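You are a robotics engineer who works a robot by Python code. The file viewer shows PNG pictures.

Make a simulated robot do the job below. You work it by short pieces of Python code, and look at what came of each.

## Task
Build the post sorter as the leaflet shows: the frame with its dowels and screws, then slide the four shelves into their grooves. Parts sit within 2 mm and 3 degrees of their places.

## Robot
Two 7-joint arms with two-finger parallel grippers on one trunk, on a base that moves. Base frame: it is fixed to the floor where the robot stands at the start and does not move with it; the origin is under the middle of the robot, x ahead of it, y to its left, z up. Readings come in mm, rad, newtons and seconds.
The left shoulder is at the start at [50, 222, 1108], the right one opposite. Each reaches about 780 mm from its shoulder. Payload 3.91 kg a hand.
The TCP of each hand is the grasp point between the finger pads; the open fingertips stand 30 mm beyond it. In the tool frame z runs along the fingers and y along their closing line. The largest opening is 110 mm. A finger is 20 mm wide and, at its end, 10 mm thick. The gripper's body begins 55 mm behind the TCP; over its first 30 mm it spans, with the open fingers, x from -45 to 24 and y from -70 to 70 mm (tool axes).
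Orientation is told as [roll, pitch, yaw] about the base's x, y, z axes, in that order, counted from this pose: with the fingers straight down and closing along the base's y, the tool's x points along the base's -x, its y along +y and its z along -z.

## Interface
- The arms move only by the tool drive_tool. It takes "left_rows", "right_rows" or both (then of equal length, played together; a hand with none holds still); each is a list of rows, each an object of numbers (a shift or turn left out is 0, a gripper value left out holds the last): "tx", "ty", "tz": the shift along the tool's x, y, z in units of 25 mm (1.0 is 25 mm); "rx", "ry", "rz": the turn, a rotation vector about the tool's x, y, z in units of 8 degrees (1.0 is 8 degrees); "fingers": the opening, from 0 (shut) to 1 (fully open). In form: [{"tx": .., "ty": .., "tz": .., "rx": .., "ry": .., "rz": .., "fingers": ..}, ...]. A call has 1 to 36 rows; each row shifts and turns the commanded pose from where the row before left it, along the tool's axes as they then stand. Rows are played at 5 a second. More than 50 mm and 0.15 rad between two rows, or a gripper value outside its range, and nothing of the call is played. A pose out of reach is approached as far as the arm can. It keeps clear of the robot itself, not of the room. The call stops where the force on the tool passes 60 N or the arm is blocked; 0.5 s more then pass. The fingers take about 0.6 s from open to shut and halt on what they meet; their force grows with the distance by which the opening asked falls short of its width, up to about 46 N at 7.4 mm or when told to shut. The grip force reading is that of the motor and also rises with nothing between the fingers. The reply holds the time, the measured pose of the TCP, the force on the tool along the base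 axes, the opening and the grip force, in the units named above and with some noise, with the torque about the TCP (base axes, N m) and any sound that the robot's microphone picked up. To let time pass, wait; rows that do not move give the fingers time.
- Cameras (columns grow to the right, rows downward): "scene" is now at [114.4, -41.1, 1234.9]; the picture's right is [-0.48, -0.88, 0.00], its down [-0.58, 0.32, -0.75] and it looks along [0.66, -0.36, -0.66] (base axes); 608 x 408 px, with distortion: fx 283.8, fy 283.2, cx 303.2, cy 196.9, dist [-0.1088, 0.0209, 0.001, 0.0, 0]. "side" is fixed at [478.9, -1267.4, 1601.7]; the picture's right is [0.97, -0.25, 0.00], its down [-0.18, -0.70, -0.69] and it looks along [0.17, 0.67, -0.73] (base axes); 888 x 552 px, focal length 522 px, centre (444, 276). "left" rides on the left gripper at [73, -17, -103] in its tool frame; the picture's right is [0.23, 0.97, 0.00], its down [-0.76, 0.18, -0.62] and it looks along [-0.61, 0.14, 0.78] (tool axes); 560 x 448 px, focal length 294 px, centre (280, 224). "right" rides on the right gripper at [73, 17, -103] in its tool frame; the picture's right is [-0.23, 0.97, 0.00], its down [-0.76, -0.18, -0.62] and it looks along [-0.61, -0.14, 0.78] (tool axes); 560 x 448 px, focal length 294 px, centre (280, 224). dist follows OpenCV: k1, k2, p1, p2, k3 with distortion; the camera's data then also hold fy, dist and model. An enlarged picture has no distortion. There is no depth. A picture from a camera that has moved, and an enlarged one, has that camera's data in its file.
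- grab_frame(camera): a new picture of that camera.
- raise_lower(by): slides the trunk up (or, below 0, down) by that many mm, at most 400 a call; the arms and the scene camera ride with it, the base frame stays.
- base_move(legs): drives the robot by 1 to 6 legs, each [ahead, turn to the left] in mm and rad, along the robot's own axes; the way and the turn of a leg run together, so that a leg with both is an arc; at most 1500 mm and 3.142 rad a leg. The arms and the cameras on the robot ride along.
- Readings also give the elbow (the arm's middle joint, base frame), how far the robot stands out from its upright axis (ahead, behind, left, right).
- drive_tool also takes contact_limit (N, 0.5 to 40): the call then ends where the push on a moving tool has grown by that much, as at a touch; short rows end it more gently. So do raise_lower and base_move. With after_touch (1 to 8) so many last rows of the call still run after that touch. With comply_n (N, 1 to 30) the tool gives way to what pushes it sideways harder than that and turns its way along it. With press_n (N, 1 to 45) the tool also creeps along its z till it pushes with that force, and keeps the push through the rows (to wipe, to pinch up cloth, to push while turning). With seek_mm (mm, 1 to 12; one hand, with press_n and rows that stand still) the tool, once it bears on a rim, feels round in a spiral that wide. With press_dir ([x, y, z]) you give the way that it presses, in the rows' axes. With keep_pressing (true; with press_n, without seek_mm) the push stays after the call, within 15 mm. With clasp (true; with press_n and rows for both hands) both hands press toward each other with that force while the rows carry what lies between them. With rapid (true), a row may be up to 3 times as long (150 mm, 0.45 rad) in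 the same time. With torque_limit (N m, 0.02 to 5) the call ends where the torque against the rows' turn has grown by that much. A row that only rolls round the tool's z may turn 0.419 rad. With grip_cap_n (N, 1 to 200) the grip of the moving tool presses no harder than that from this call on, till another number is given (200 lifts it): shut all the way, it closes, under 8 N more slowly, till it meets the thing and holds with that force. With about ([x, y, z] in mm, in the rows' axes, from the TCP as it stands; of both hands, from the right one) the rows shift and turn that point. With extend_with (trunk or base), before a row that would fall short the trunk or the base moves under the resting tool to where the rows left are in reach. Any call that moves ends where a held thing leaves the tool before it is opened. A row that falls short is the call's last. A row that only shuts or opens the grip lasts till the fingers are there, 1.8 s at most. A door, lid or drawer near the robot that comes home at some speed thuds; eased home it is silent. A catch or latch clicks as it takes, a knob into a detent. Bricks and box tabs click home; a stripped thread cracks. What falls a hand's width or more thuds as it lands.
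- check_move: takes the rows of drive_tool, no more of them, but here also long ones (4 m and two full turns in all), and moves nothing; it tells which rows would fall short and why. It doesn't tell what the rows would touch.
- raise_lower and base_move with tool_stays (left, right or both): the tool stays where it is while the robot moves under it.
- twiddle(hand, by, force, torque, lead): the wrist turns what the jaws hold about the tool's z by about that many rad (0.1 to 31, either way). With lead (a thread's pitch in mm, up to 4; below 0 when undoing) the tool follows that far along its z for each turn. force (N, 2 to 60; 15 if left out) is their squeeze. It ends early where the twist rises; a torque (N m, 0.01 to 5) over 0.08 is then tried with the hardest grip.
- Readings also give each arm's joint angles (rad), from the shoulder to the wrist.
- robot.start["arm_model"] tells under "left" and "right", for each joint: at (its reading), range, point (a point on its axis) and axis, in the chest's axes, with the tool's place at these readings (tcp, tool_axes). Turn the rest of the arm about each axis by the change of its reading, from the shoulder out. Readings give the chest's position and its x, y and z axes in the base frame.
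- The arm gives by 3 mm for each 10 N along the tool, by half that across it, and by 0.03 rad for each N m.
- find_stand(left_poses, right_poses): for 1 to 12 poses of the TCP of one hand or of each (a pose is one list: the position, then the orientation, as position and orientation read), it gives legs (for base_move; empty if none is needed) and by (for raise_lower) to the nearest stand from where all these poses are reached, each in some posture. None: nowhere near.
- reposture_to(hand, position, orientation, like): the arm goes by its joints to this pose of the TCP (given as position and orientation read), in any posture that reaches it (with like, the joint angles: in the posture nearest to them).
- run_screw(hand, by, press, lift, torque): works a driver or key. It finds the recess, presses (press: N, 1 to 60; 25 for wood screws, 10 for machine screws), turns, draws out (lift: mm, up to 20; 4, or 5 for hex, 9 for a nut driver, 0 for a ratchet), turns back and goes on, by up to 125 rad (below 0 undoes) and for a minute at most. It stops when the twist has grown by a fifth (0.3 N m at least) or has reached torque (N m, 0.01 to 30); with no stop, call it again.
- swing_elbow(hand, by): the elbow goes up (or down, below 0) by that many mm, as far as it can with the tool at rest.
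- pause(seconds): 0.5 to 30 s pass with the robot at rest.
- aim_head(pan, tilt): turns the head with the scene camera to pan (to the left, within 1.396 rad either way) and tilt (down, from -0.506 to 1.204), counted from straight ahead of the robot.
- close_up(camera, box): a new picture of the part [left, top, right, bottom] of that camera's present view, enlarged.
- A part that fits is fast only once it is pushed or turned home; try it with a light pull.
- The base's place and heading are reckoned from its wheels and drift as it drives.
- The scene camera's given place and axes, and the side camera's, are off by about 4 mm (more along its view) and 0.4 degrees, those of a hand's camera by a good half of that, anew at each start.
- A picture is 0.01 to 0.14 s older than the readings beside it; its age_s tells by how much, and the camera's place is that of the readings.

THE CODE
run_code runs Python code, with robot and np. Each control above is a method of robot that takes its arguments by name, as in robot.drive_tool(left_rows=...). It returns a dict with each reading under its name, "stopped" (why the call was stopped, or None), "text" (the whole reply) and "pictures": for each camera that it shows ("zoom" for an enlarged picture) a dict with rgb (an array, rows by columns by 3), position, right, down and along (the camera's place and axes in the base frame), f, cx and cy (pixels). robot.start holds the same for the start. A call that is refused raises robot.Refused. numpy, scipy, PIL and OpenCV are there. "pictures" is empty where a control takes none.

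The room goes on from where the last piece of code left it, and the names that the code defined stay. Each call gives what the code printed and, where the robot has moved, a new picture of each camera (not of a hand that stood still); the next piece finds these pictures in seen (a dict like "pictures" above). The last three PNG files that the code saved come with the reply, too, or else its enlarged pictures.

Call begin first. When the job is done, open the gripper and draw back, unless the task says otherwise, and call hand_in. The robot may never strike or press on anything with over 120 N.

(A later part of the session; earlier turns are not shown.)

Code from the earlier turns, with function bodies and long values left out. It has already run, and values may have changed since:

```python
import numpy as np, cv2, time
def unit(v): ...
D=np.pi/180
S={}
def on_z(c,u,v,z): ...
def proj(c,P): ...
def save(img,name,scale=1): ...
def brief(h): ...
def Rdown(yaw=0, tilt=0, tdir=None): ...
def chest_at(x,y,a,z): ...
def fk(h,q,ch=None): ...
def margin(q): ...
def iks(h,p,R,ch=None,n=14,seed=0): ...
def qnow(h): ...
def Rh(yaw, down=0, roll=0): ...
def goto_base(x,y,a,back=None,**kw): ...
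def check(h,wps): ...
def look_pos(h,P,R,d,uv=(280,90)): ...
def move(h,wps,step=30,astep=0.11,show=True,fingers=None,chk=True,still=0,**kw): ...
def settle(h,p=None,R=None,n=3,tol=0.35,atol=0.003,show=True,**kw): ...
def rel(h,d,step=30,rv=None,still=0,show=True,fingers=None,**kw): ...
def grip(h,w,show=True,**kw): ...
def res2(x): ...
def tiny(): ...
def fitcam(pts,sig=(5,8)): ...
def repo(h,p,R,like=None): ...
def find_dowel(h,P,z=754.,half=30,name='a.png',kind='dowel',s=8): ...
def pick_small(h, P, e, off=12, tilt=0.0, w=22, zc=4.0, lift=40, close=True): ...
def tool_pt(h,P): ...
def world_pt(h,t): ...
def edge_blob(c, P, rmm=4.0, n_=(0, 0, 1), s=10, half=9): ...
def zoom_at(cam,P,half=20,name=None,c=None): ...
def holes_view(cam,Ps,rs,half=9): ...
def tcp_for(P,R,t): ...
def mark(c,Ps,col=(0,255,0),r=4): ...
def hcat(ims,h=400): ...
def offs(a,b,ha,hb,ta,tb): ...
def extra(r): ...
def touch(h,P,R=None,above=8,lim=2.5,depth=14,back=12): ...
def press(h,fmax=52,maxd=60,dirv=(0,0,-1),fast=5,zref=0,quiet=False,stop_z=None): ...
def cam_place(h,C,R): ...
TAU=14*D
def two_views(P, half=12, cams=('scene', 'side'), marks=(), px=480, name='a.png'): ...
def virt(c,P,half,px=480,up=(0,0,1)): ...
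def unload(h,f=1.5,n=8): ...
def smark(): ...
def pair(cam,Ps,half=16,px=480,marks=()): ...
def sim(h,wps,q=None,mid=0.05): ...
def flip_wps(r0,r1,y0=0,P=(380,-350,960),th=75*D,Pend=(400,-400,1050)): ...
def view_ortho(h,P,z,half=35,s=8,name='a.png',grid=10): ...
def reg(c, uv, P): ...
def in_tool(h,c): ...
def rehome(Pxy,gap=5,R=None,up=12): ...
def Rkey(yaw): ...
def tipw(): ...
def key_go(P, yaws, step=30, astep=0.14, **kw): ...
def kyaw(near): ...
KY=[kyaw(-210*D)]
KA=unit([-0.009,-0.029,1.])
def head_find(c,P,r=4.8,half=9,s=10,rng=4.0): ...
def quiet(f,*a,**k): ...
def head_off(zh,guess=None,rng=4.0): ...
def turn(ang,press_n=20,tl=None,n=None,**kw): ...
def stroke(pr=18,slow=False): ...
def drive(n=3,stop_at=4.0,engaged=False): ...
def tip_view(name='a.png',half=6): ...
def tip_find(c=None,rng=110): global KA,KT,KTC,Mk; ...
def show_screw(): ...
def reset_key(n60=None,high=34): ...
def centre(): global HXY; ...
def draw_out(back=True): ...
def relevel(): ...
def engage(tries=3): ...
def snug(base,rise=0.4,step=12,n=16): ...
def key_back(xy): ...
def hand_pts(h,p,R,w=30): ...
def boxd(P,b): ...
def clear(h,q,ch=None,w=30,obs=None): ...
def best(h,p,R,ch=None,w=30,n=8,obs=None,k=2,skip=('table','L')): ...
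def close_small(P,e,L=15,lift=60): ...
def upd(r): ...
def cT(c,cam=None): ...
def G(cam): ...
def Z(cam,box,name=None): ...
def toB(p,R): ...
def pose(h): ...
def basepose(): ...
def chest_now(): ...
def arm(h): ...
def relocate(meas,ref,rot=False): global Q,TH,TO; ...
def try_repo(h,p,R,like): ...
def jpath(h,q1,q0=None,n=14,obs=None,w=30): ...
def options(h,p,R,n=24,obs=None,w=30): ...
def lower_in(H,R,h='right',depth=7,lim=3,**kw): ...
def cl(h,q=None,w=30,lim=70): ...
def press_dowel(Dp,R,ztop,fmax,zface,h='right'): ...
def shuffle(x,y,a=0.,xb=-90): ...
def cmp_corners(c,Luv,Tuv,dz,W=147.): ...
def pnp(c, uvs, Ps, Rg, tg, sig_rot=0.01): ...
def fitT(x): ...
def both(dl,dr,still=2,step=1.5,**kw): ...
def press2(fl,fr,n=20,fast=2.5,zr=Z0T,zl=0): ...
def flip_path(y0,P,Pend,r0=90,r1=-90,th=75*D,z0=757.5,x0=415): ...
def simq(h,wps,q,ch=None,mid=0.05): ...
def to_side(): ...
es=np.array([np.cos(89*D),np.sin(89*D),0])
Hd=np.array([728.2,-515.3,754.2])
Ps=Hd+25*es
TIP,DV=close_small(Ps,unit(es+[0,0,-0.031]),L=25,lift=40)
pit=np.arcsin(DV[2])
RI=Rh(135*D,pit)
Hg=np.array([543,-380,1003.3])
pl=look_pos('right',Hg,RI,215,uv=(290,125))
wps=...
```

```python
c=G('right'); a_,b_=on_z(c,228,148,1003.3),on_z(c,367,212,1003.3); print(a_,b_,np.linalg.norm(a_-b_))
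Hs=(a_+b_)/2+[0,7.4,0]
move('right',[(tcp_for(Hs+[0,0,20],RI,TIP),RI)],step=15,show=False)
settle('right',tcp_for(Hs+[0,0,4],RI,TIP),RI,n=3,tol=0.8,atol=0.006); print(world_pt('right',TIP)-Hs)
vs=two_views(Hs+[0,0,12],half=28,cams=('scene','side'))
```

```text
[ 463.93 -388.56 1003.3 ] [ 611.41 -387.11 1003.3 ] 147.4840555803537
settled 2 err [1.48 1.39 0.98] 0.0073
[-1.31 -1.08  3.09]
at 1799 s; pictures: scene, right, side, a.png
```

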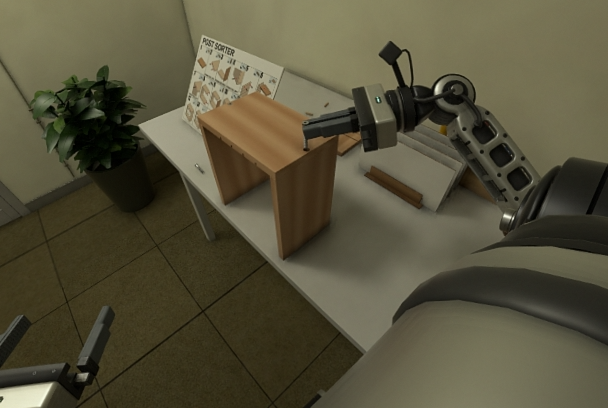

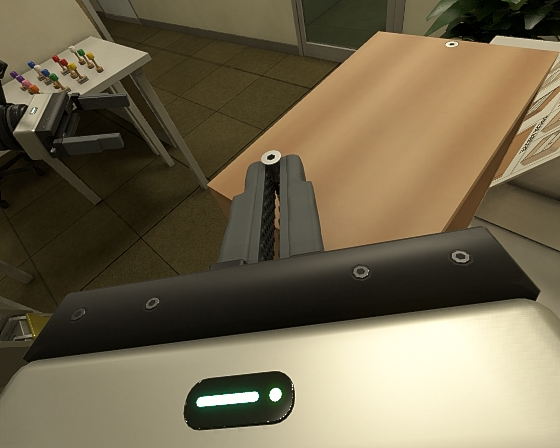

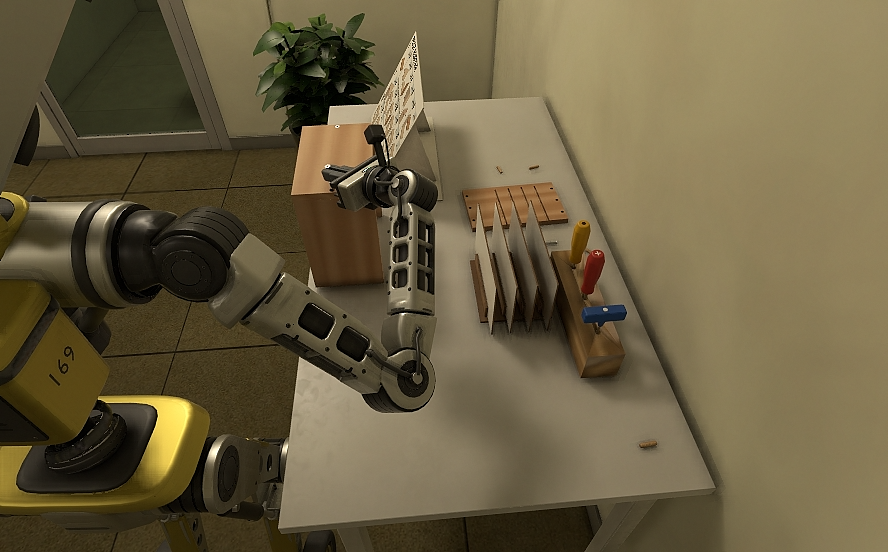

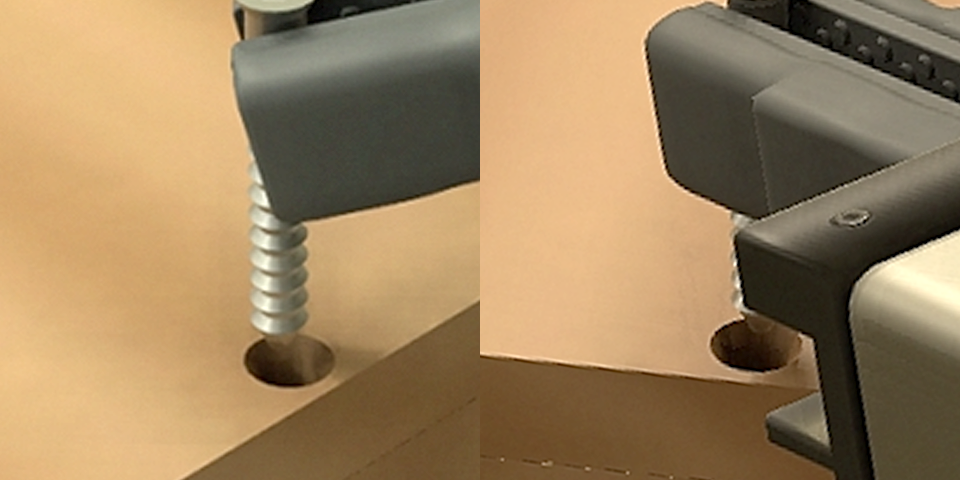

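```python
rel('right',[-0.4,-2.0,0],step=1,still=1,show=False); print(world_pt('right',TIP)-Hs)
r=rel('right',[0,0,-22],step=1.2,contact_limit=4,comply_n=1.5,still=1); print(world_pt('right',TIP)-Hs)
vs=two_views(Hs+[0,0,12],half=28,cams=('scene','side'))
```

```text
[ 0.43 -2.12  3.16]
STOP stopped in row 20 (right hand): the force on the tool changed by as much as was asked; the commanded pose now lies on the row's line, as far along as the tool got
right p=[556.6, -402.4, 1028.4] z=[-0.68, 0.687, -0.258] x=[-0.189, 0.176, 0.966] F=[0.3, 0.9, -0.4] T=[0.04, 0.01, -0.03] w=5.5 g=46.2
[  0.44  -2.83 -16.78]
at 1805 s; pictures: scene, right, side, a.png
```

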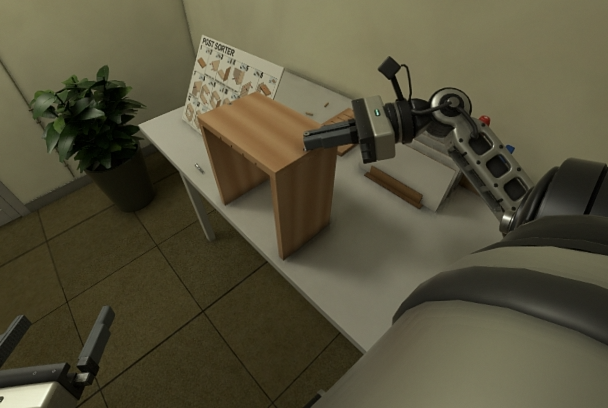

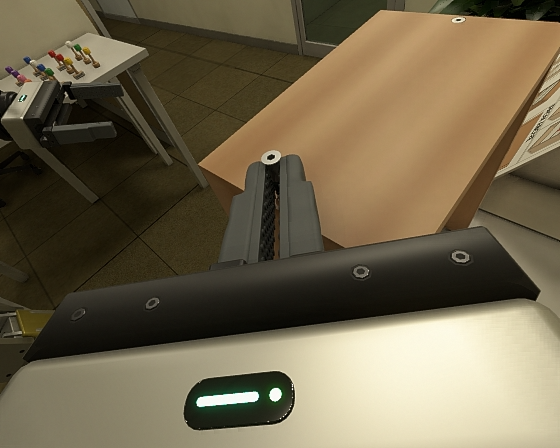

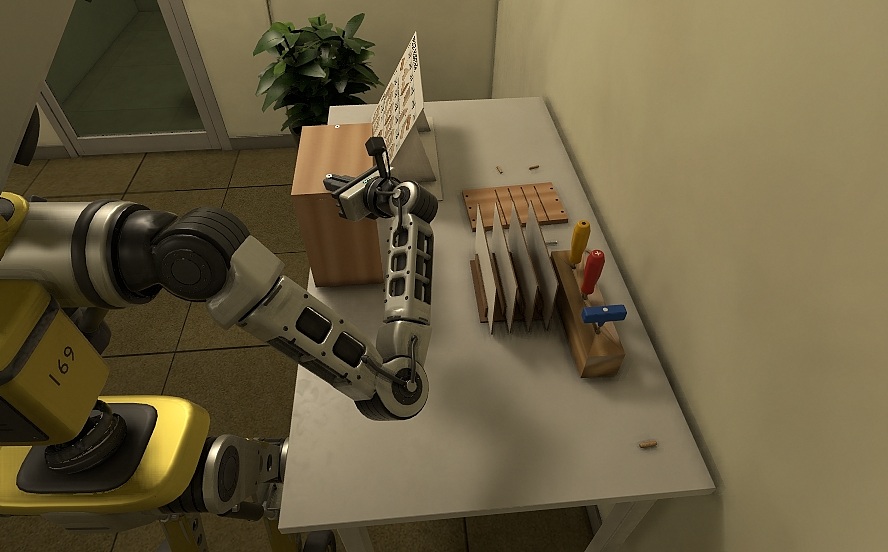

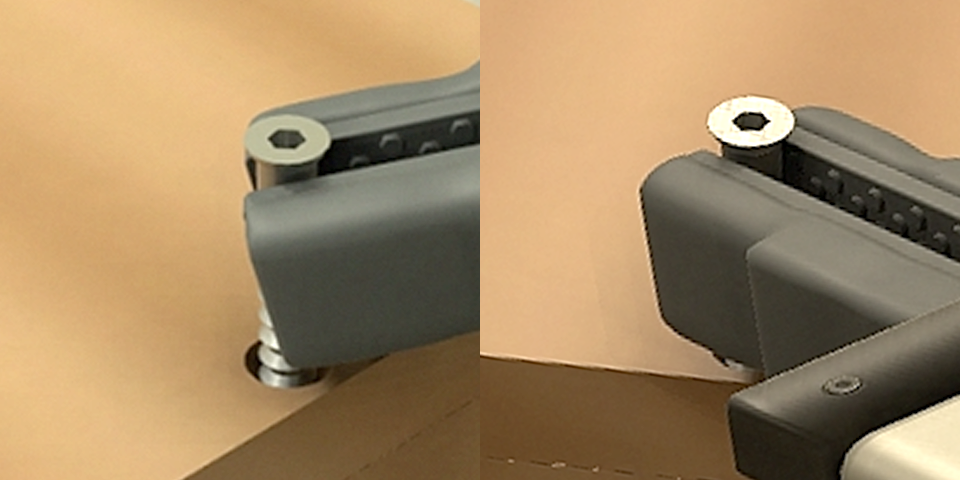

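```python
Hs=world_pt('right',TIP); Hs[2]=1003.3; print(Hs)
grip('right',24); rel('right',[45,-45,12],step=10,show=False)
move('right',[([690,-520,1060],Rh(135*D,50*D)),([740,-580,1000],Rdown(-45*D)),([790,-680,980],Rdown(-150*D)),([820,-720,970],Rdown(-250*D))],astep=0.14,fingers=100/110); arm('right')
r=goto_base(245,-657,80*D,back=False)
print(brief('right'),cl('right'))
RK=Rdown(-270*D)
print(check('right',[([960,-640,960],RK),([1013.5,-618.3,940],RK),([1013.5,-618.3,861],RK),([1013.5,-618.3,960],RK)])['text'])
r=upd(robot.aim_head(pan=-0.75,tilt=0.8))
```

```text
[ 538.11 -383.26 1003.3 ]
right p=[556.6, -402.4, 1028.4] z=[-0.68, 0.687, -0.258] x=[-0.189, 0.176, 0.966] F=[-0.6, 0.1, 0.8] T=[0.02, 0.01, -0.01] w=23.6 g=0.0
right p=[820.9, -717.2, 969.8] z=[-0.001, -0.005, -1.0] x=[0.342, -0.94, 0.004] F=[0.0, 1.4, -0.6] T=[-0.02, -0.0, 0.0] w=99.4 g=0.0
right q [-0.9   0.72  1.47  1.83 -1.99  2.02  2.06] elbow [ 631. -900. 1042.]
legs [[0.0, -0.299], [103.707, 0.0], [0.0, 0.199]]
stopped stopped in leg 2: the robot was blocked (the scanner: something stands in the base's way); the commanded pose is now the measured one base [ 212.45 -738.33    1.2 ]
right p=[809.3, -888.6, 969.2] z=[-0.003, -0.003, -1.0] x=[0.054, -0.999, 0.003] F=[0.3, 0.1, 0.3] T=[-0.01, -0.03, 0.0] w=99.4 g=0.0 {}
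right hand would fall short: row 3, 4, 5 (row 3: joint 1 at its end (1 is at the shoulder); short by 29.0 mm and 0.0 rad; no clear posture reaches the last pose from here; it does with the base 100.0 mm ahead and 0.0 to the left; it does with the tool turned by [-0.105, -0.506, 0.0] rad about the base axes; with extend_with the robot looks for a place from which the rows are in reach)
at 1820 s; pictures: scene, right, left, side
```

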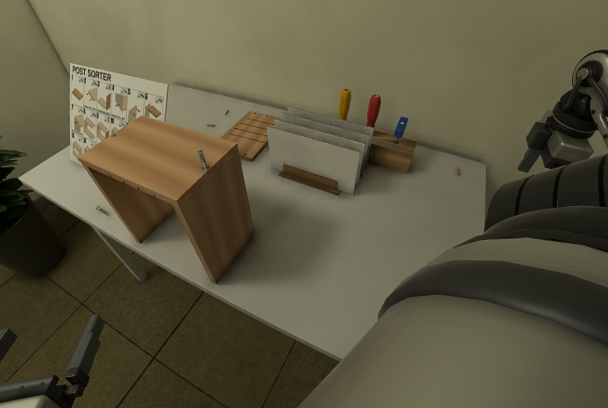

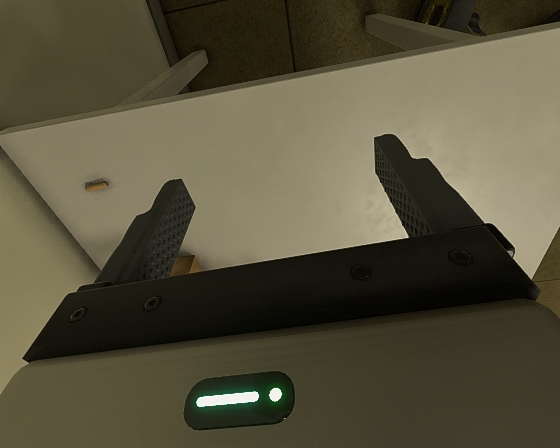

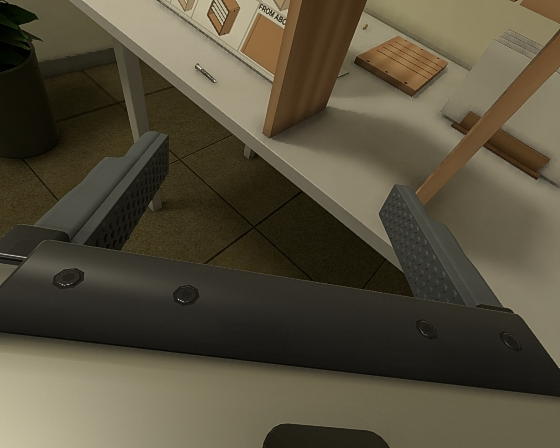

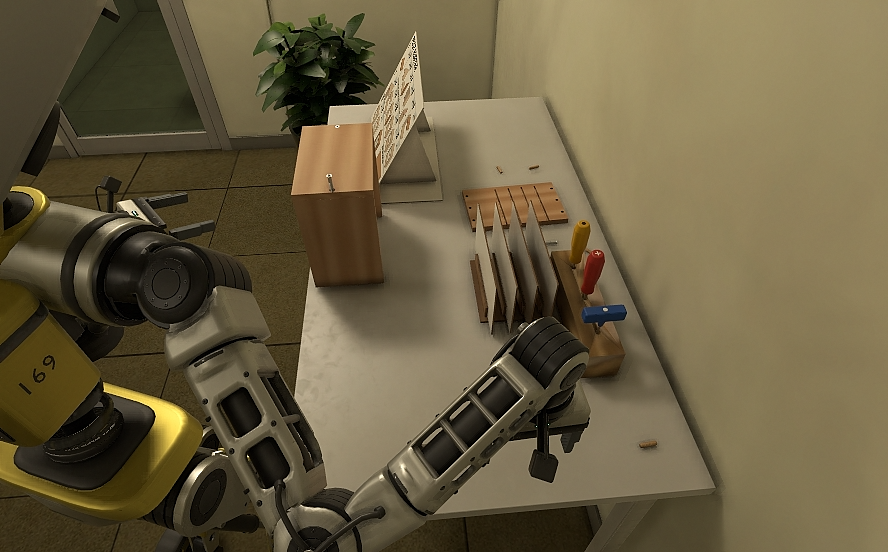

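```python
r=upd(robot.base_move(legs=[[0,float(82*D-basepose()[2])],[45,0],[0,-20*D],[55,0],[0,18*D]])); print(r['stopped'],np.round(basepose(),3))
print(brief('right'),cl('right'))
print(check('right',[([960,-640,960],RK),([1013.5,-618.3,940],RK),([1013.5,-618.3,861],RK),([1013.5,-618.3,960],RK)])['text'])
```

```text
stopped in leg 3: the robot was blocked (the scanner: something stands in the base's way); the commanded pose is now the measured one [ 223.68 -698.47    1.26]
right p=[823.7, -803.1, 969.5] z=[-0.004, -0.002, -1.0] x=[0.12, -0.993, 0.002] F=[-0.9, 0.0, 0.5] T=[-0.01, -0.02, -0.01] w=99.4 g=0.1 {}
right hand would fall short: row 4, 5 (row 4: joint 1 at its end (1 is at the shoulder); short by 77.0 mm and 0.0 rad; another posture of the arm reaches the last pose; with extend_with the robot looks for a place from which the rows are in reach)
at 1825 s; pictures: scene, right, left, side
```

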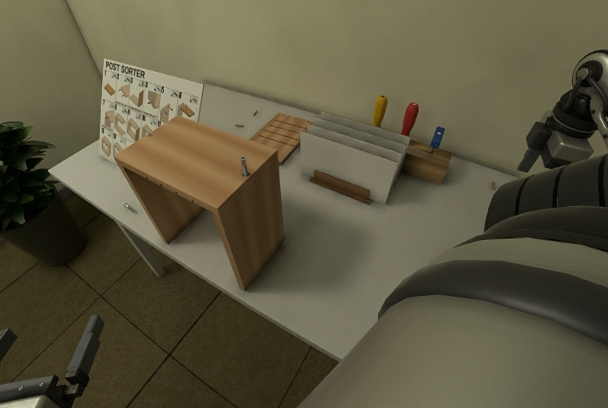

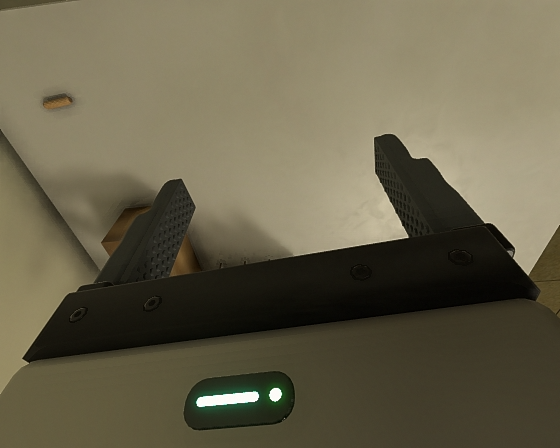

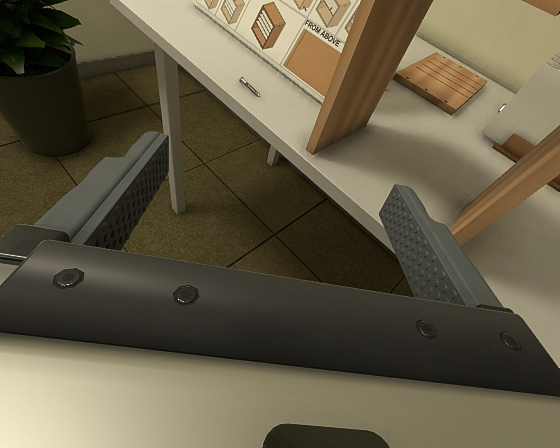

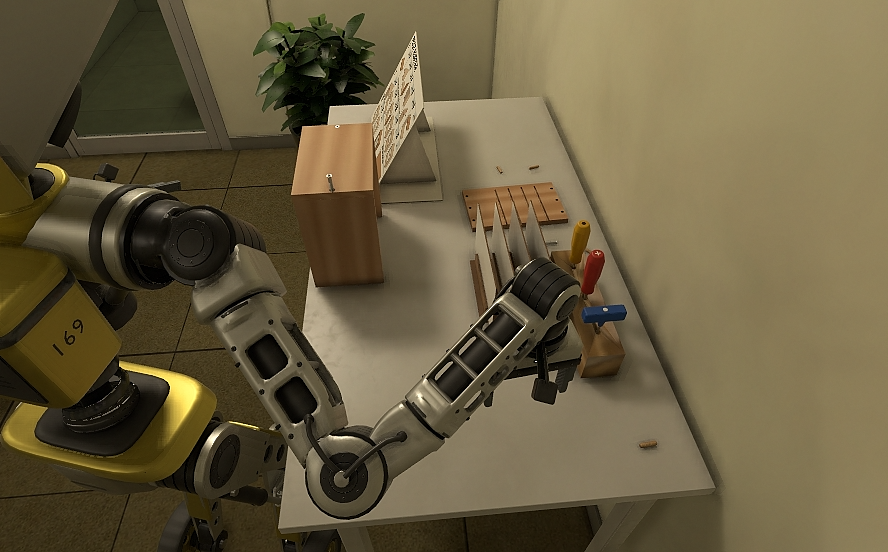

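```python
r=upd(robot.base_move(legs=[[55,0],[0,float(84*D-basepose()[2])]])); print(r['stopped'],np.round(basepose(),3))
print(brief('right'),cl('right'))
print(check('right',[([960,-640,960],RK),([1013.5,-618.3,940],RK),([1013.5,-618.3,861],RK),([1013.5,-618.3,960],RK)])['text'])
ck=zoom_at('scene',[1014,-617,870],60,name='a.png')
```

```text
stopped in leg 1: the robot was blocked (the scanner: something stands in the base's way); the commanded pose is now the measured one [ 217.97 -693.03    1.27]
right p=[824.2, -800.8, 969.5] z=[-0.004, -0.002, -1.0] x=[0.12, -0.993, 0.002] F=[-0.8, -0.0, -0.7] T=[-0.03, 0.04, -0.02] w=99.4 g=0.1 {}
right hand would fall short: row 4, 5 (row 4: joint 1 at its end (1 is at the shoulder); short by 74.0 mm and 0.0 rad; another posture of the arm reaches the last pose; with extend_with the robot looks for a place from which the rows are in reach)
at 1827 s; pictures: scene, side, a.png
```

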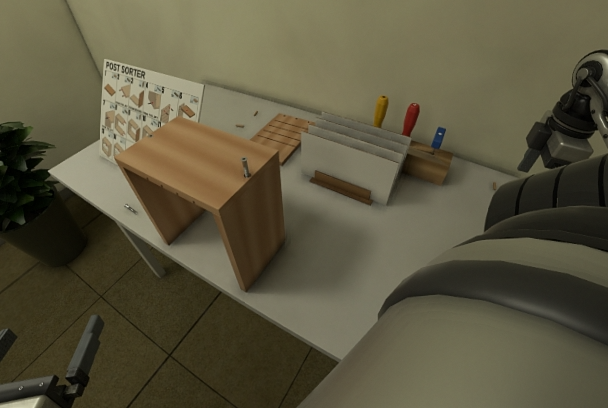

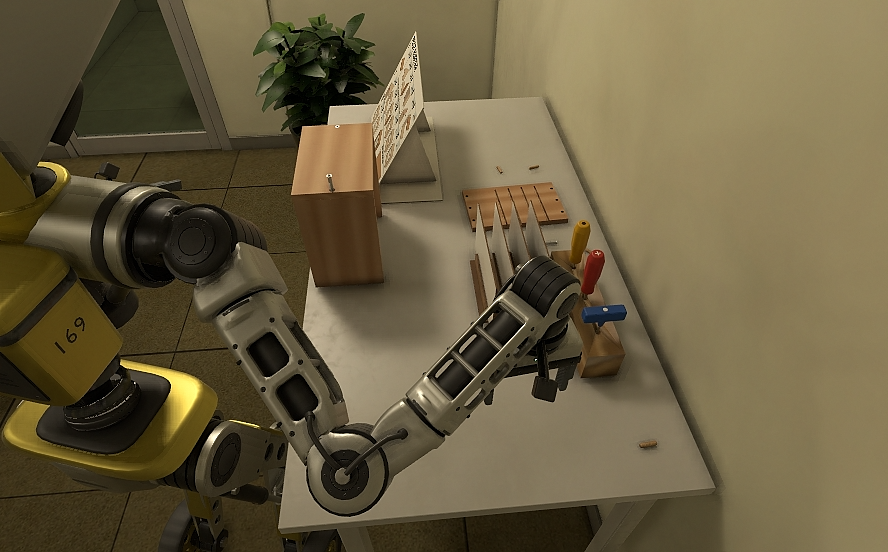

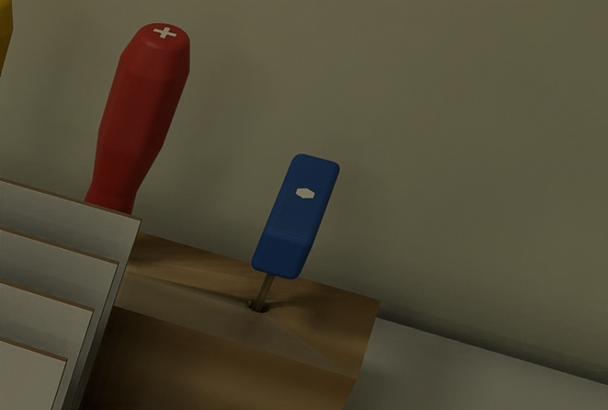

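```python
print(chest_now()[0], S['stands out'])
r=upd(robot.base_move(legs=[[0,float(84*D-basepose()[2])],[50,0]])); print(r['stopped'],np.round(basepose(),3))
print(brief('right'),cl('right'))
print(check('right',[([960,-640,960],RK),([1013.5,-618.3,940],RK),([1013.5,-618.3,861],RK),([1013.5,-618.3,960],RK)])['text'])
for z in (861,950): print([np.round(q,2).tolist() for q in iks('right',[1013.5,-618.3,z],RK)])
ck=zoom_at('scene',[1014,-617,870],60,name='a.png')
```

```text
[ 219.66 -693.32 1173.4 ] [444.0, 293.0, 536.0, 672.0]
None [ 225.07 -644.78    1.46]
right p=[838.9, -628.8, 970.2] z=[-0.001, -0.007, -1.0] x=[0.314, -0.949, 0.006] F=[0.2, -0.8, 0.1] T=[-0.0, 0.01, -0.02] w=99.4 g=0.0 {'rack': 66}
every row is in reach
[[-0.46, 1.24, 0.76, 0.53, 1.19, -1.45, -1.31], [-0.12, 1.6, -1.05, 0.53, -0.45, 1.11, 1.69], [0.19, 1.59, -1.33, 0.53, -0.49, 1.11, 1.7], [-0.55, 1.27, 0.68, 0.53, -1.8, 1.41, 1.84], [0.69, 1.08, 1.78, 0.53, -0.87, -1.53, -1.78], [2.74, 1.54, 2.33, 0.54, -0.41, 1.1, 1.68], [2.73, 1.92, -2.34, 0.54, -2.04, 1.47, 1.82], [2.78, 1.54, 2.31, 0.53, 2.72, -1.11, -1.46]]
[[-0.16, 1.86, -1.23, 0.71, -0.19, 1.16, 1.64], [0.36, 1.82, -1.34, 0.71, -0.63, 1.21, 1.78], [0.67, 1.8, -1.44, 0.71, -0.85, 1.26, 1.84], [1.6, 1.12, 1.76, 0.71, -1.74, -1.44, -1.93], [-0.71, 1.27, 1.21, 0.71, -2.08, 1.69, 1.88], [-0.66, 1.26, 1.21, 0.71, 1.02, -1.7, -1.26], [-0.92, 1.95, -1.23, 0.71, -2.5, -1.22, -1.78]]
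at 1829 s; pictures: scene, right, left, side, a.png
```

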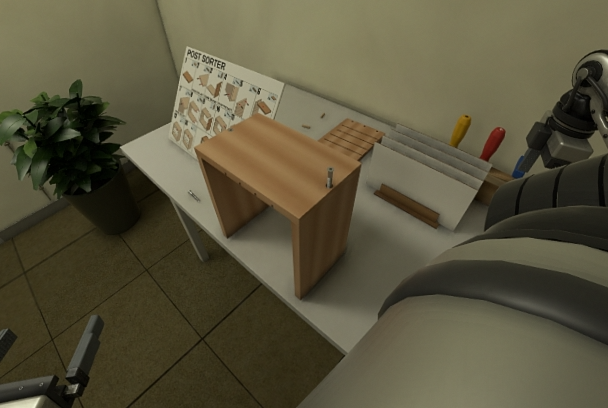

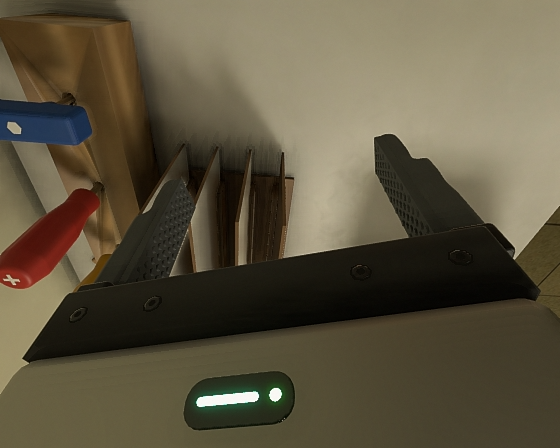

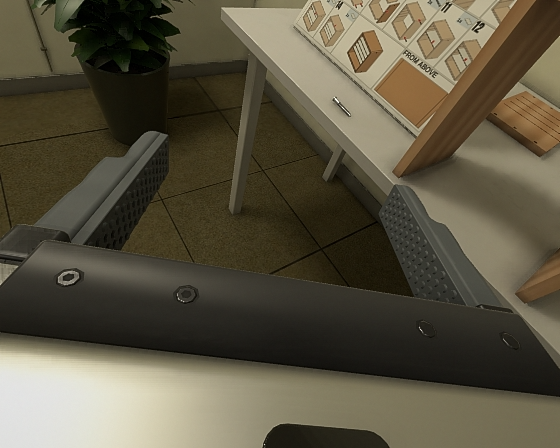

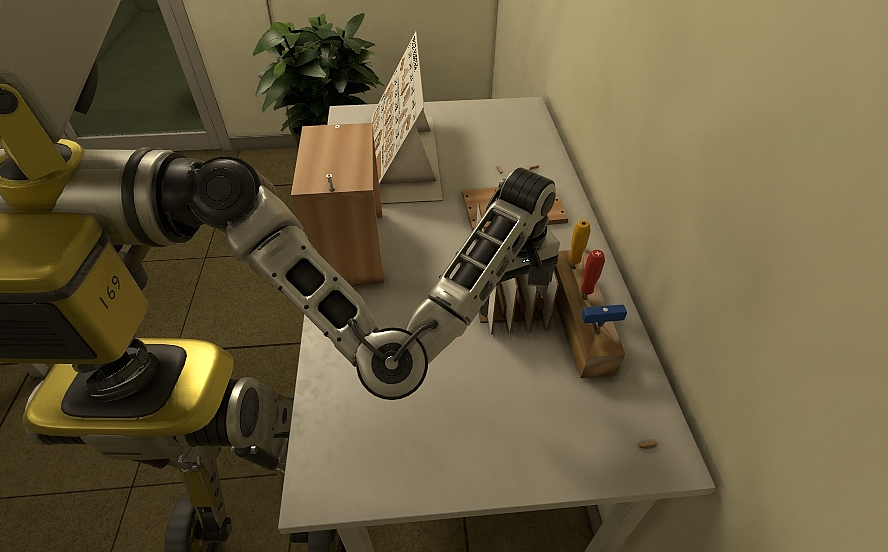

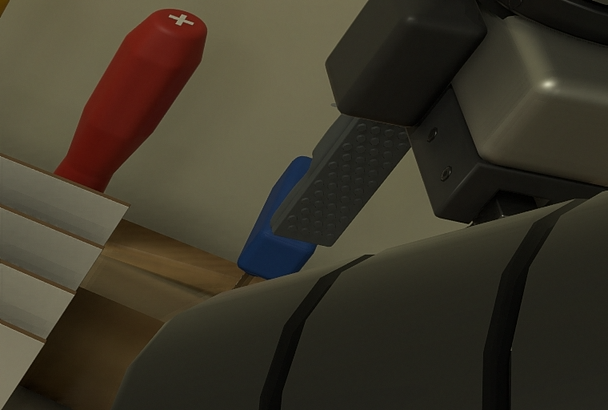

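```python
move('right',[([930,-650,975],RK),([1010,-632,975],RK)],step=25); arm('right')
c,im,p2w=view_ortho('right',[1014,-617],883,half=50,s=6)
```

```text
right p=[1008.6, -630.5, 975.4] z=[-0.001, 0.0, -1.0] x=[-0.002, -1.0, 0.0] F=[0.1, 0.7, -0.4] T=[0.01, -0.05, 0.01] w=99.4 g=0.2
right q [-0.89  1.25  1.4   0.77 -2.06  1.75  1.89] elbow [ 735. -703. 1126.]
at 1831 s; pictures: scene, right, side, a.png
```

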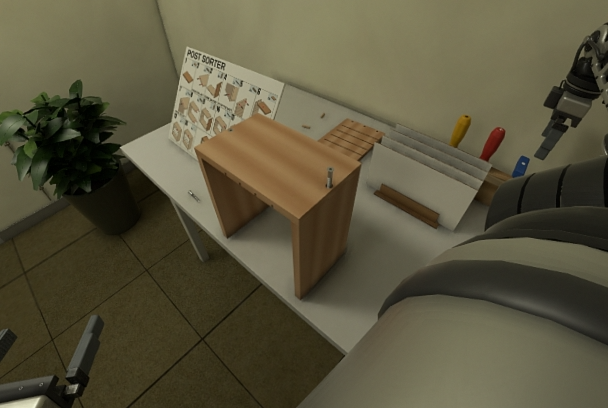

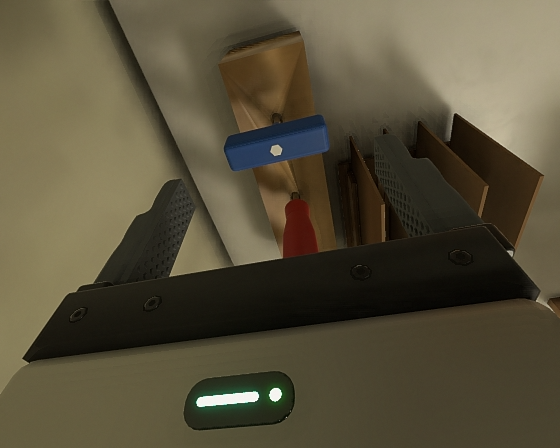

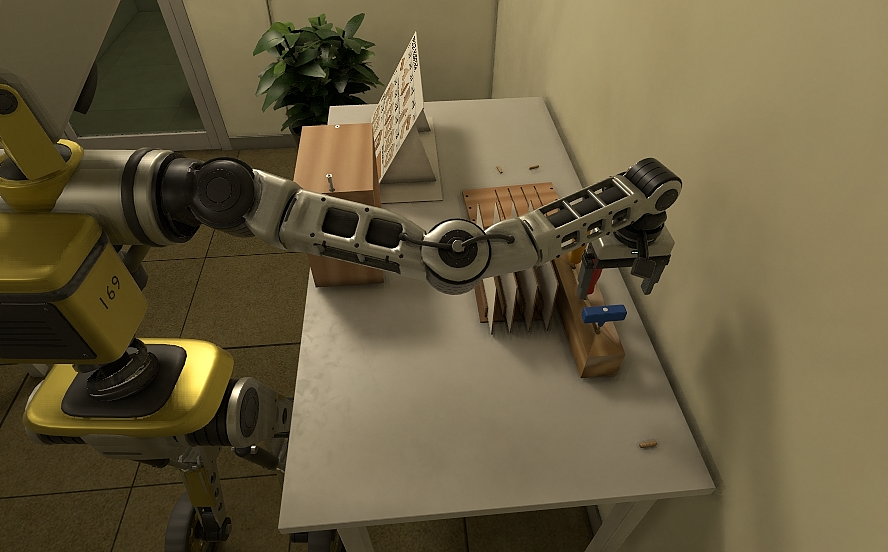

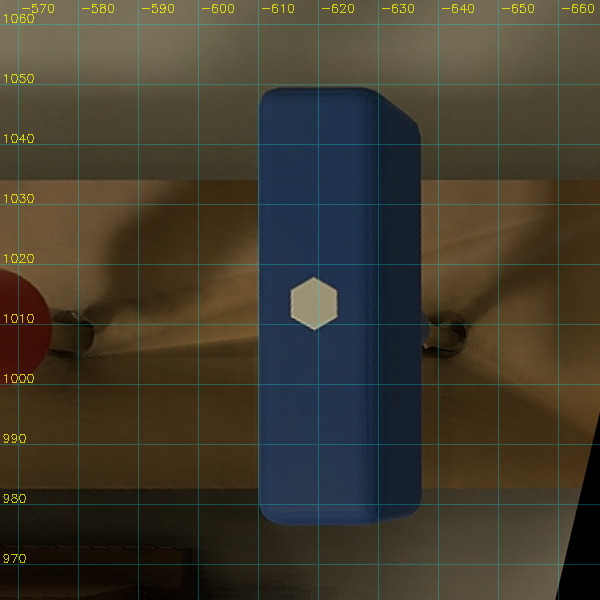

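```python
uv=proj(c,np.array([1008.5,-641,883.])); KHOLE=on_z(c,uv[0],uv[1],817); print('hole',KHOLE)
pk=np.array([1013.2,-620.0,861])
move('right',[(pk+[0,0,45],RK)],step=15,show=False); settle('right',pk+[0,0,40],RK,n=2,tol=0.8,atol=0.005)
r=rel('right',[0,0,-38],step=4,contact_limit=4,show=False); settle('right',pk,RK,n=3,tol=0.7,atol=0.005)
grip('right',80,show=False); grip('right',0)
r=rel('right',[0,0,95],step=5,contact_limit=8)
KT=np.array([-0.5,0,110.5]); KTC=KT.copy(); im,s_=tip_find(rng=130); print(KT,KA,s_); save(im,'a.png',3)
```

```text
hole [1014.56 -618.96  817.  ]
settled 1 err [ 0.07 -0.26 -0.6 ] 0.0018
settled 2 err [ 1.25 -1.67  0.5 ] 0.0028
right p=[1012.0, -618.8, 860.5] z=[-0.006, -0.004, -1.0] x=[-0.001, -1.0, 0.004] F=[-0.3, 0.0, -0.9] T=[-0.01, 0.02, 0.0] w=75.6 g=45.7
right p=[1013.1, -617.4, 954.4] z=[-0.006, -0.004, -1.0] x=[0.001, -1.0, 0.004] F=[0.3, -0.7, -0.3] T=[0.03, -0.01, 0.01] w=75.6 g=45.9
[ -0.6   -1.96 110.5 ] [-0.01 -0.01  1.  ] 0.8888490753301508
at 1844 s; pictures: scene, right, side, a.png
```

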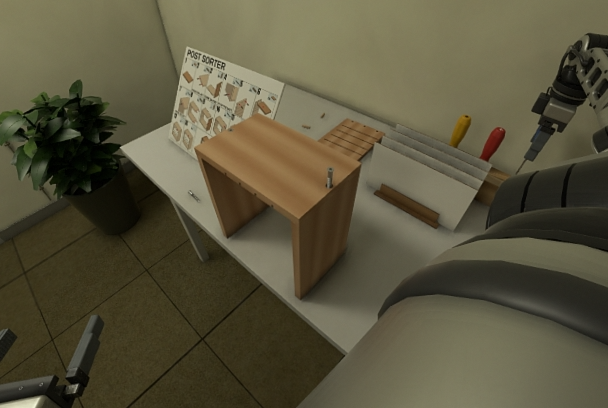

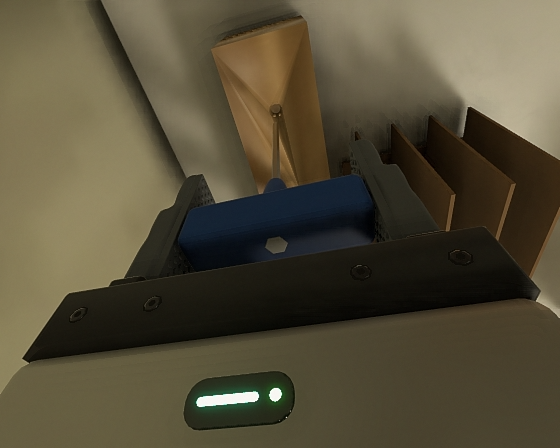

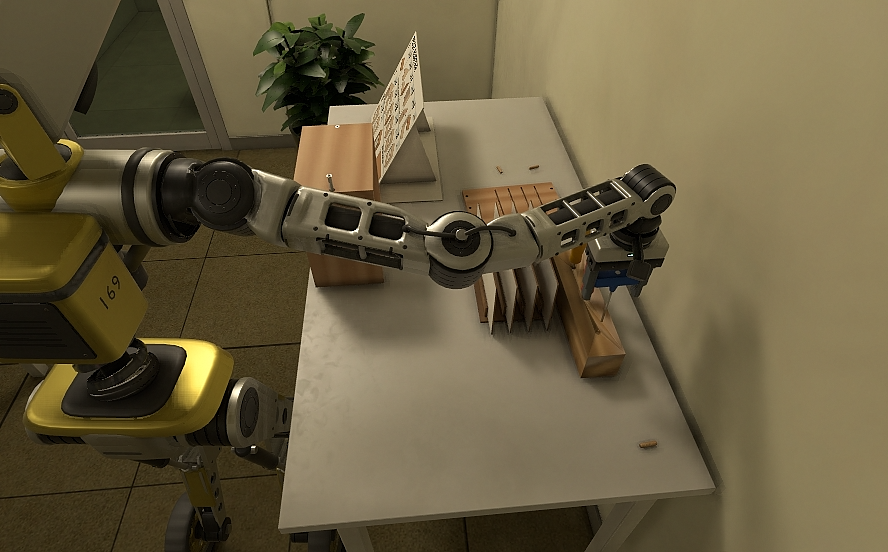

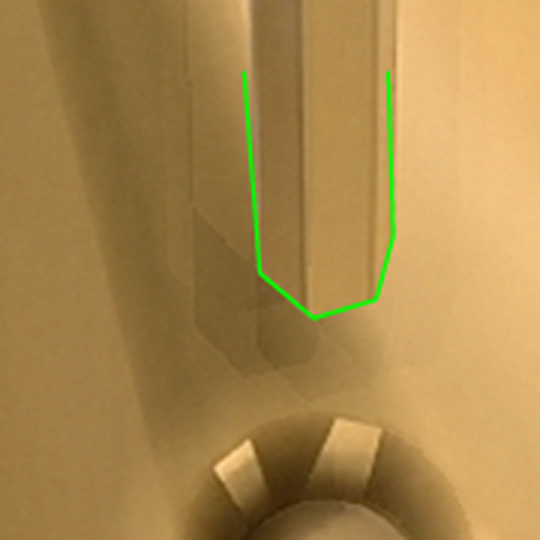

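```python
KY[0]=kyaw(-270*D); print(np.degrees(KY[0]))
key_go([900,-680,900],-240*D); key_go([760,-620,960],-180*D); arm('right')
for b in (basepose(),(218,-700,basepose()[2]),(212,-760,basepose()[2])):
  for zc in (1235,):
    ch=chest_at(*b,zc); print(np.round(b,2))
    for z in (1070,1000):
        R=Rkey(-90*D); print('  ',z,[(np.round(q,2).tolist(),round(margin(q),2)) for q in iks('right',tcp_for([538,-383,z],R,KT),R,ch,n=10)[:3]])
    print('  left',[(np.round(q,2).tolist(),round(margin(q),2),np.round(fk('left',q,ch)[2][3]).tolist()) for q in iks('left',[508,-383,900],Rh(0,0,0),ch,n=10)[:3]])
arm('left'); print(brief('left'))
print(check('left',[([330,-340,900],Rh(20*D,0,0)),([420,-383,880],Rh(0,0,0)),([508,-383,880],Rh(0,0,0))])['text'])
```

```text
-269.93259887882886
right q [-1.17  0.79  1.69  1.68 -1.85  2.01  1.53] elbow [ 659. -822. 1098.]
[ 225.12 -644.47    1.46]
   1070 [([-0.03, 2.13, 0.36, 2.28, -0.96, 1.43, 0.67], 0.24), ([-0.19, 1.99, 0.58, 2.28, 2.1, -1.57, -2.38], 0.24), ([2.41, 1.3, -1.93, 2.28, -1.13, 1.78, 0.87], 0.23)]
   1000 [([-0.19, 2.06, 0.3, 2.38, -1.19, 1.29, 0.77], 0.14), ([2.07, 1.38, -1.82, 2.38, -1.35, 1.67, 0.89], 0.14), ([-0.32, 1.93, 0.48, 2.38, 1.89, -1.42, -2.33], 0.14)]
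  left [([0.79, -0.02, -1.86, 1.29, -2.01, -0.41, -0.27], 0.38, [57.0, -368.0, 1022.0]), ([0.31, -0.04, -1.19, 1.29, -0.95, 0.35, -1.94], 0.36, [51.0, -478.0, 954.0]), ([0.22, -0.08, -1.07, 1.29, 1.95, -0.43, 1.32], 0.32, [59.0, -501.0, 949.0])]
[ 218.   -700.      1.46]
   1070 [([-0.48, 2.07, 0.77, 2.08, 2.05, -1.55, -2.45], 0.43), ([-0.32, 2.17, 0.56, 2.08, -1.01, 1.44, 0.63], 0.4), ([2.33, 1.17, -1.96, 2.08, -1.19, 1.72, 0.77], 0.29)]
   1000 [([-0.46, 2.13, 0.5, 2.17, -1.18, 1.28, 0.7], 0.35), ([2.03, 1.24, -1.85, 2.17, -1.38, 1.62, 0.8], 0.35), ([-0.56, 2.05, 0.64, 2.17, 1.9, -1.37, -2.41], 0.35)]
  left [([0.91, -0.09, -1.94, 1.1, -2.12, -0.51, 0.03], 0.31, [72.0, -404.0, 1049.0]), ([0.45, -0.09, -1.18, 1.1, -0.74, 0.43, -2.05], 0.31, [63.0, -496.0, 973.0]), ([0.35, -0.15, -1.0, 1.1, 2.07, -0.53, 1.25], 0.26, [74.0, -523.0, 965.0])]
[ 212.   -760.      1.46]
   1070 [([-0.68, 2.19, 0.88, 1.84, 2.03, -1.53, -2.54], 0.38), ([2.24, 1.03, -1.96, 1.84, -1.22, 1.67, 0.66], 0.34), ([2.2, 1.03, -1.91, 1.84, 1.91, -1.69, -2.48], 0.32)]
   1000 [([1.98, 1.09, -1.86, 1.93, -1.38, 1.58, 0.7], 0.42), ([1.95, 1.09, -1.82, 1.93, 1.75, -1.6, -2.44], 0.41), ([-0.73, 2.2, 0.73, 1.93, 1.95, -1.32, -2.52], 0.37)]
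  left [([0.64, -0.17, -1.24, 0.8, -0.45, 0.57, -2.19], 0.23, [85.0, -517.0, 1006.0]), ([0.98, -0.19, -2.01, 0.8, -2.26, -0.65, 0.35], 0.21, [96.0, -461.0, 1067.0]), ([0.52, -0.24, -0.93, 0.8, 2.21, -0.66, 1.14], 0.16, [98.0, -545.0, 993.0])]
left q [ 0.13  1.03 -0.88  2.37 -0.46 -0.6  -1.9 ] elbow [-231. -510. 1009.]
left p=[139.7, -248.5, 933.3] z=[0.574, 0.776, -0.262] x=[0.156, 0.21, 0.965] F=[0.4, 0.5, -0.2] T=[-0.01, 0.01, 0.0] w=110.2 g=0.1
every row is in reach
at 1846 s; pictures: scene, right, side
```

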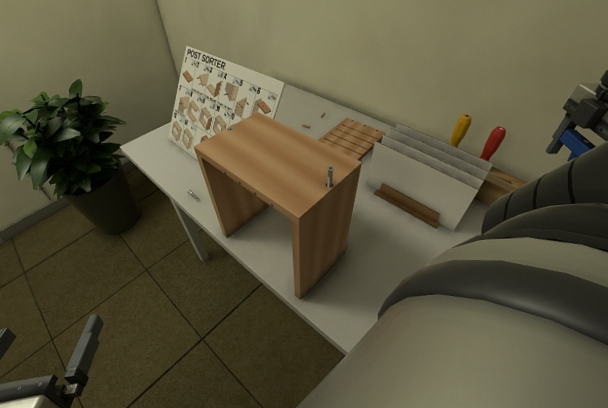

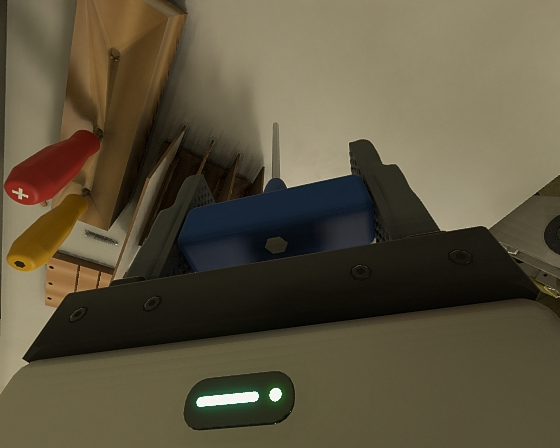

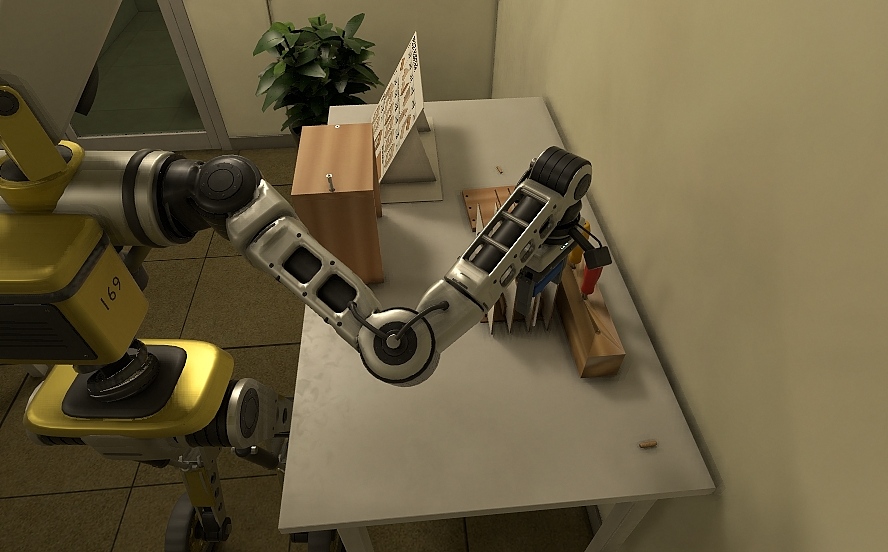

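```python
r=upd(robot.raise_lower(by=45)); print(chest_now()[0]); arm('right'); print(tipw())
def kw_(P,y): R=Rkey(y*D); return (tcp_for(P,R,KT),R)
for mid in ([720,-520,1030],[700,-430,1020],[680,-480,1080]):
    wps=[kw_(mid,-130),kw_([620,-400,1075],-90),kw_([538,-383,1075],-60)]
    print(mid,check('right',wps)['text'][:200])
move('left',[([330,-340,900],Rh(20*D,0,0)),([410,-383,890],Rh(0,0,0))],fingers=60/110); arm('left')
c=G('left'); save(c,'a.png')
```

```text
[ 225.09 -643.76 1217.1 ]
right q [-1.16  0.79  1.7   1.68 -1.85  2.02  1.53] elbow [ 658. -822. 1139.]
[ 869.41 -667.32  957.69]
[720, -520, 1030] right hand would fall short: row 1, 2, 3, 4, 5, 6, 7, 8 (row 1: joint 1, 6 at its end (1 is at the shoulder); short by 44.0 mm and 0.332 rad; another posture of the arm reaches the last pose; with ext
[700, -430, 1020] right hand would fall short: row 1, 2, 3, 5, 6 (row 1: joint 1, 6 at its end (1 is at the shoulder); short by 58.0 mm and 0.332 rad; another posture of the arm reaches the last pose; with extend_with 
[680, -480, 1080] right hand would fall short: row 1, 2, 3, 4, 5, 6, 7, 8 (row 1: joint 1, 6 at its end (1 is at the shoulder); short by 66.0 mm and 0.367 rad; another posture of the arm reaches the last pose; with ext
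left p=[410.7, -384.8, 888.2] z=[1.0, 0.002, 0.005] x=[-0.005, 0.0, 1.0] F=[-0.0, 0.2, 0.3] T=[-0.0, -0.03, 0.02] w=60.2 g=0.2
left q [ 0.25  0.27 -1.17  1.61 -0.92  0.36 -1.9 ] elbow [ -47. -483.  937.]
at 1850 s; pictures: scene, right, left, side, a.png
```

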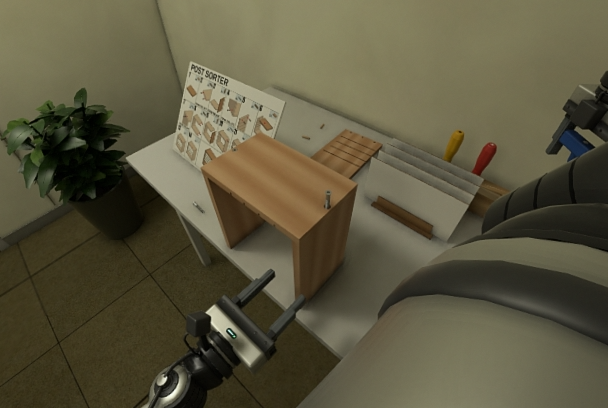

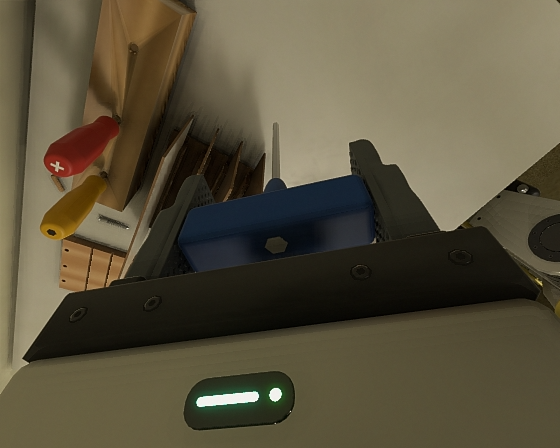

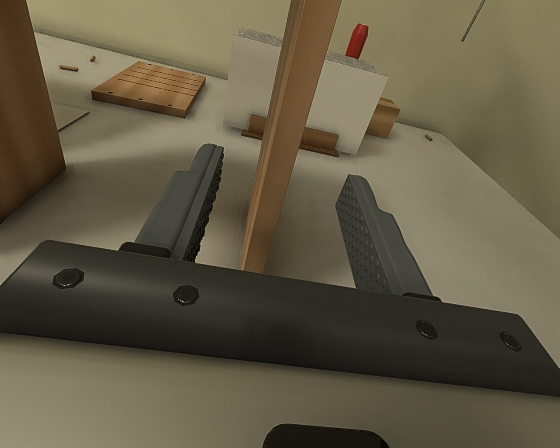

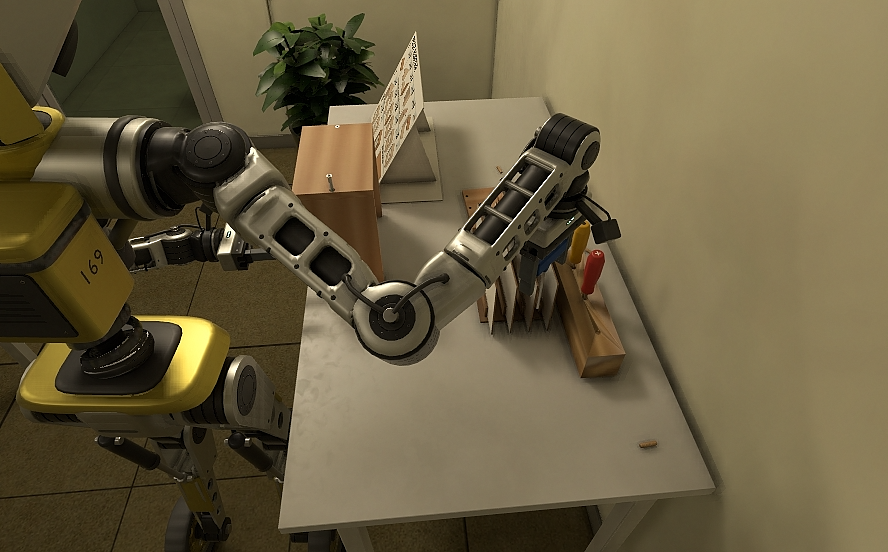

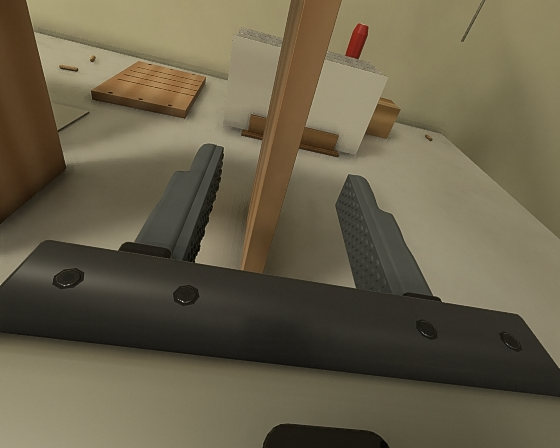

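```python
def kt_(P,y,tilt,td): R=Rdown(y*D,tilt*D,td*D); return (tcp_for(P,R,KT),R)
cands=[[kt_([880,-600,980],-200,20,10),kt_([800,-430,1020],-140,25,30),kt_([650,-330,1080],-90,15,60),kw_([538,-383,1075],-60)],
       [kt_([900,-560,990],-200,25,10),kt_([780,-330,1040],-140,25,45),kt_([600,-280,1080],-90,15,70),kw_([538,-383,1075],-60)],
       [kt_([820,-600,930],-200,15,10),kt_([740,-400,950],-140,15,40),kt_([700,-330,1070],-90,20,50),kt_([600,-330,1080],-90,10,60),kw_([538,-383,1075],-60)]]
for wps in cands: print(check('right',wps)['text'][:220]); 
q=sim('right',cands[0])
```

```text
every row is in reach
every row is in reach
every row is in reach
[ 843. -609. 1084.] [-1.01  0.71  1.64  2.08 -2.03  1.91  1.27] 0.0 elbow [ 641. -820. 1106.]
[ 761. -455. 1121.] [-0.94  1.09  1.47  2.28 -1.91  1.91  0.85] 0.0 elbow [ 713. -742. 1145.]
[ 638. -354. 1187.] [-0.66  1.65  1.22  2.15 -1.44  1.87  0.53] 0.0 elbow [ 749. -619. 1246.]
[ 539. -383. 1186.] [-0.33  1.93  0.82  2.23 -1.02  1.7   0.27] 0.0 elbow [ 729. -597. 1325.]
at 1850 s; pictures: scene, side
```

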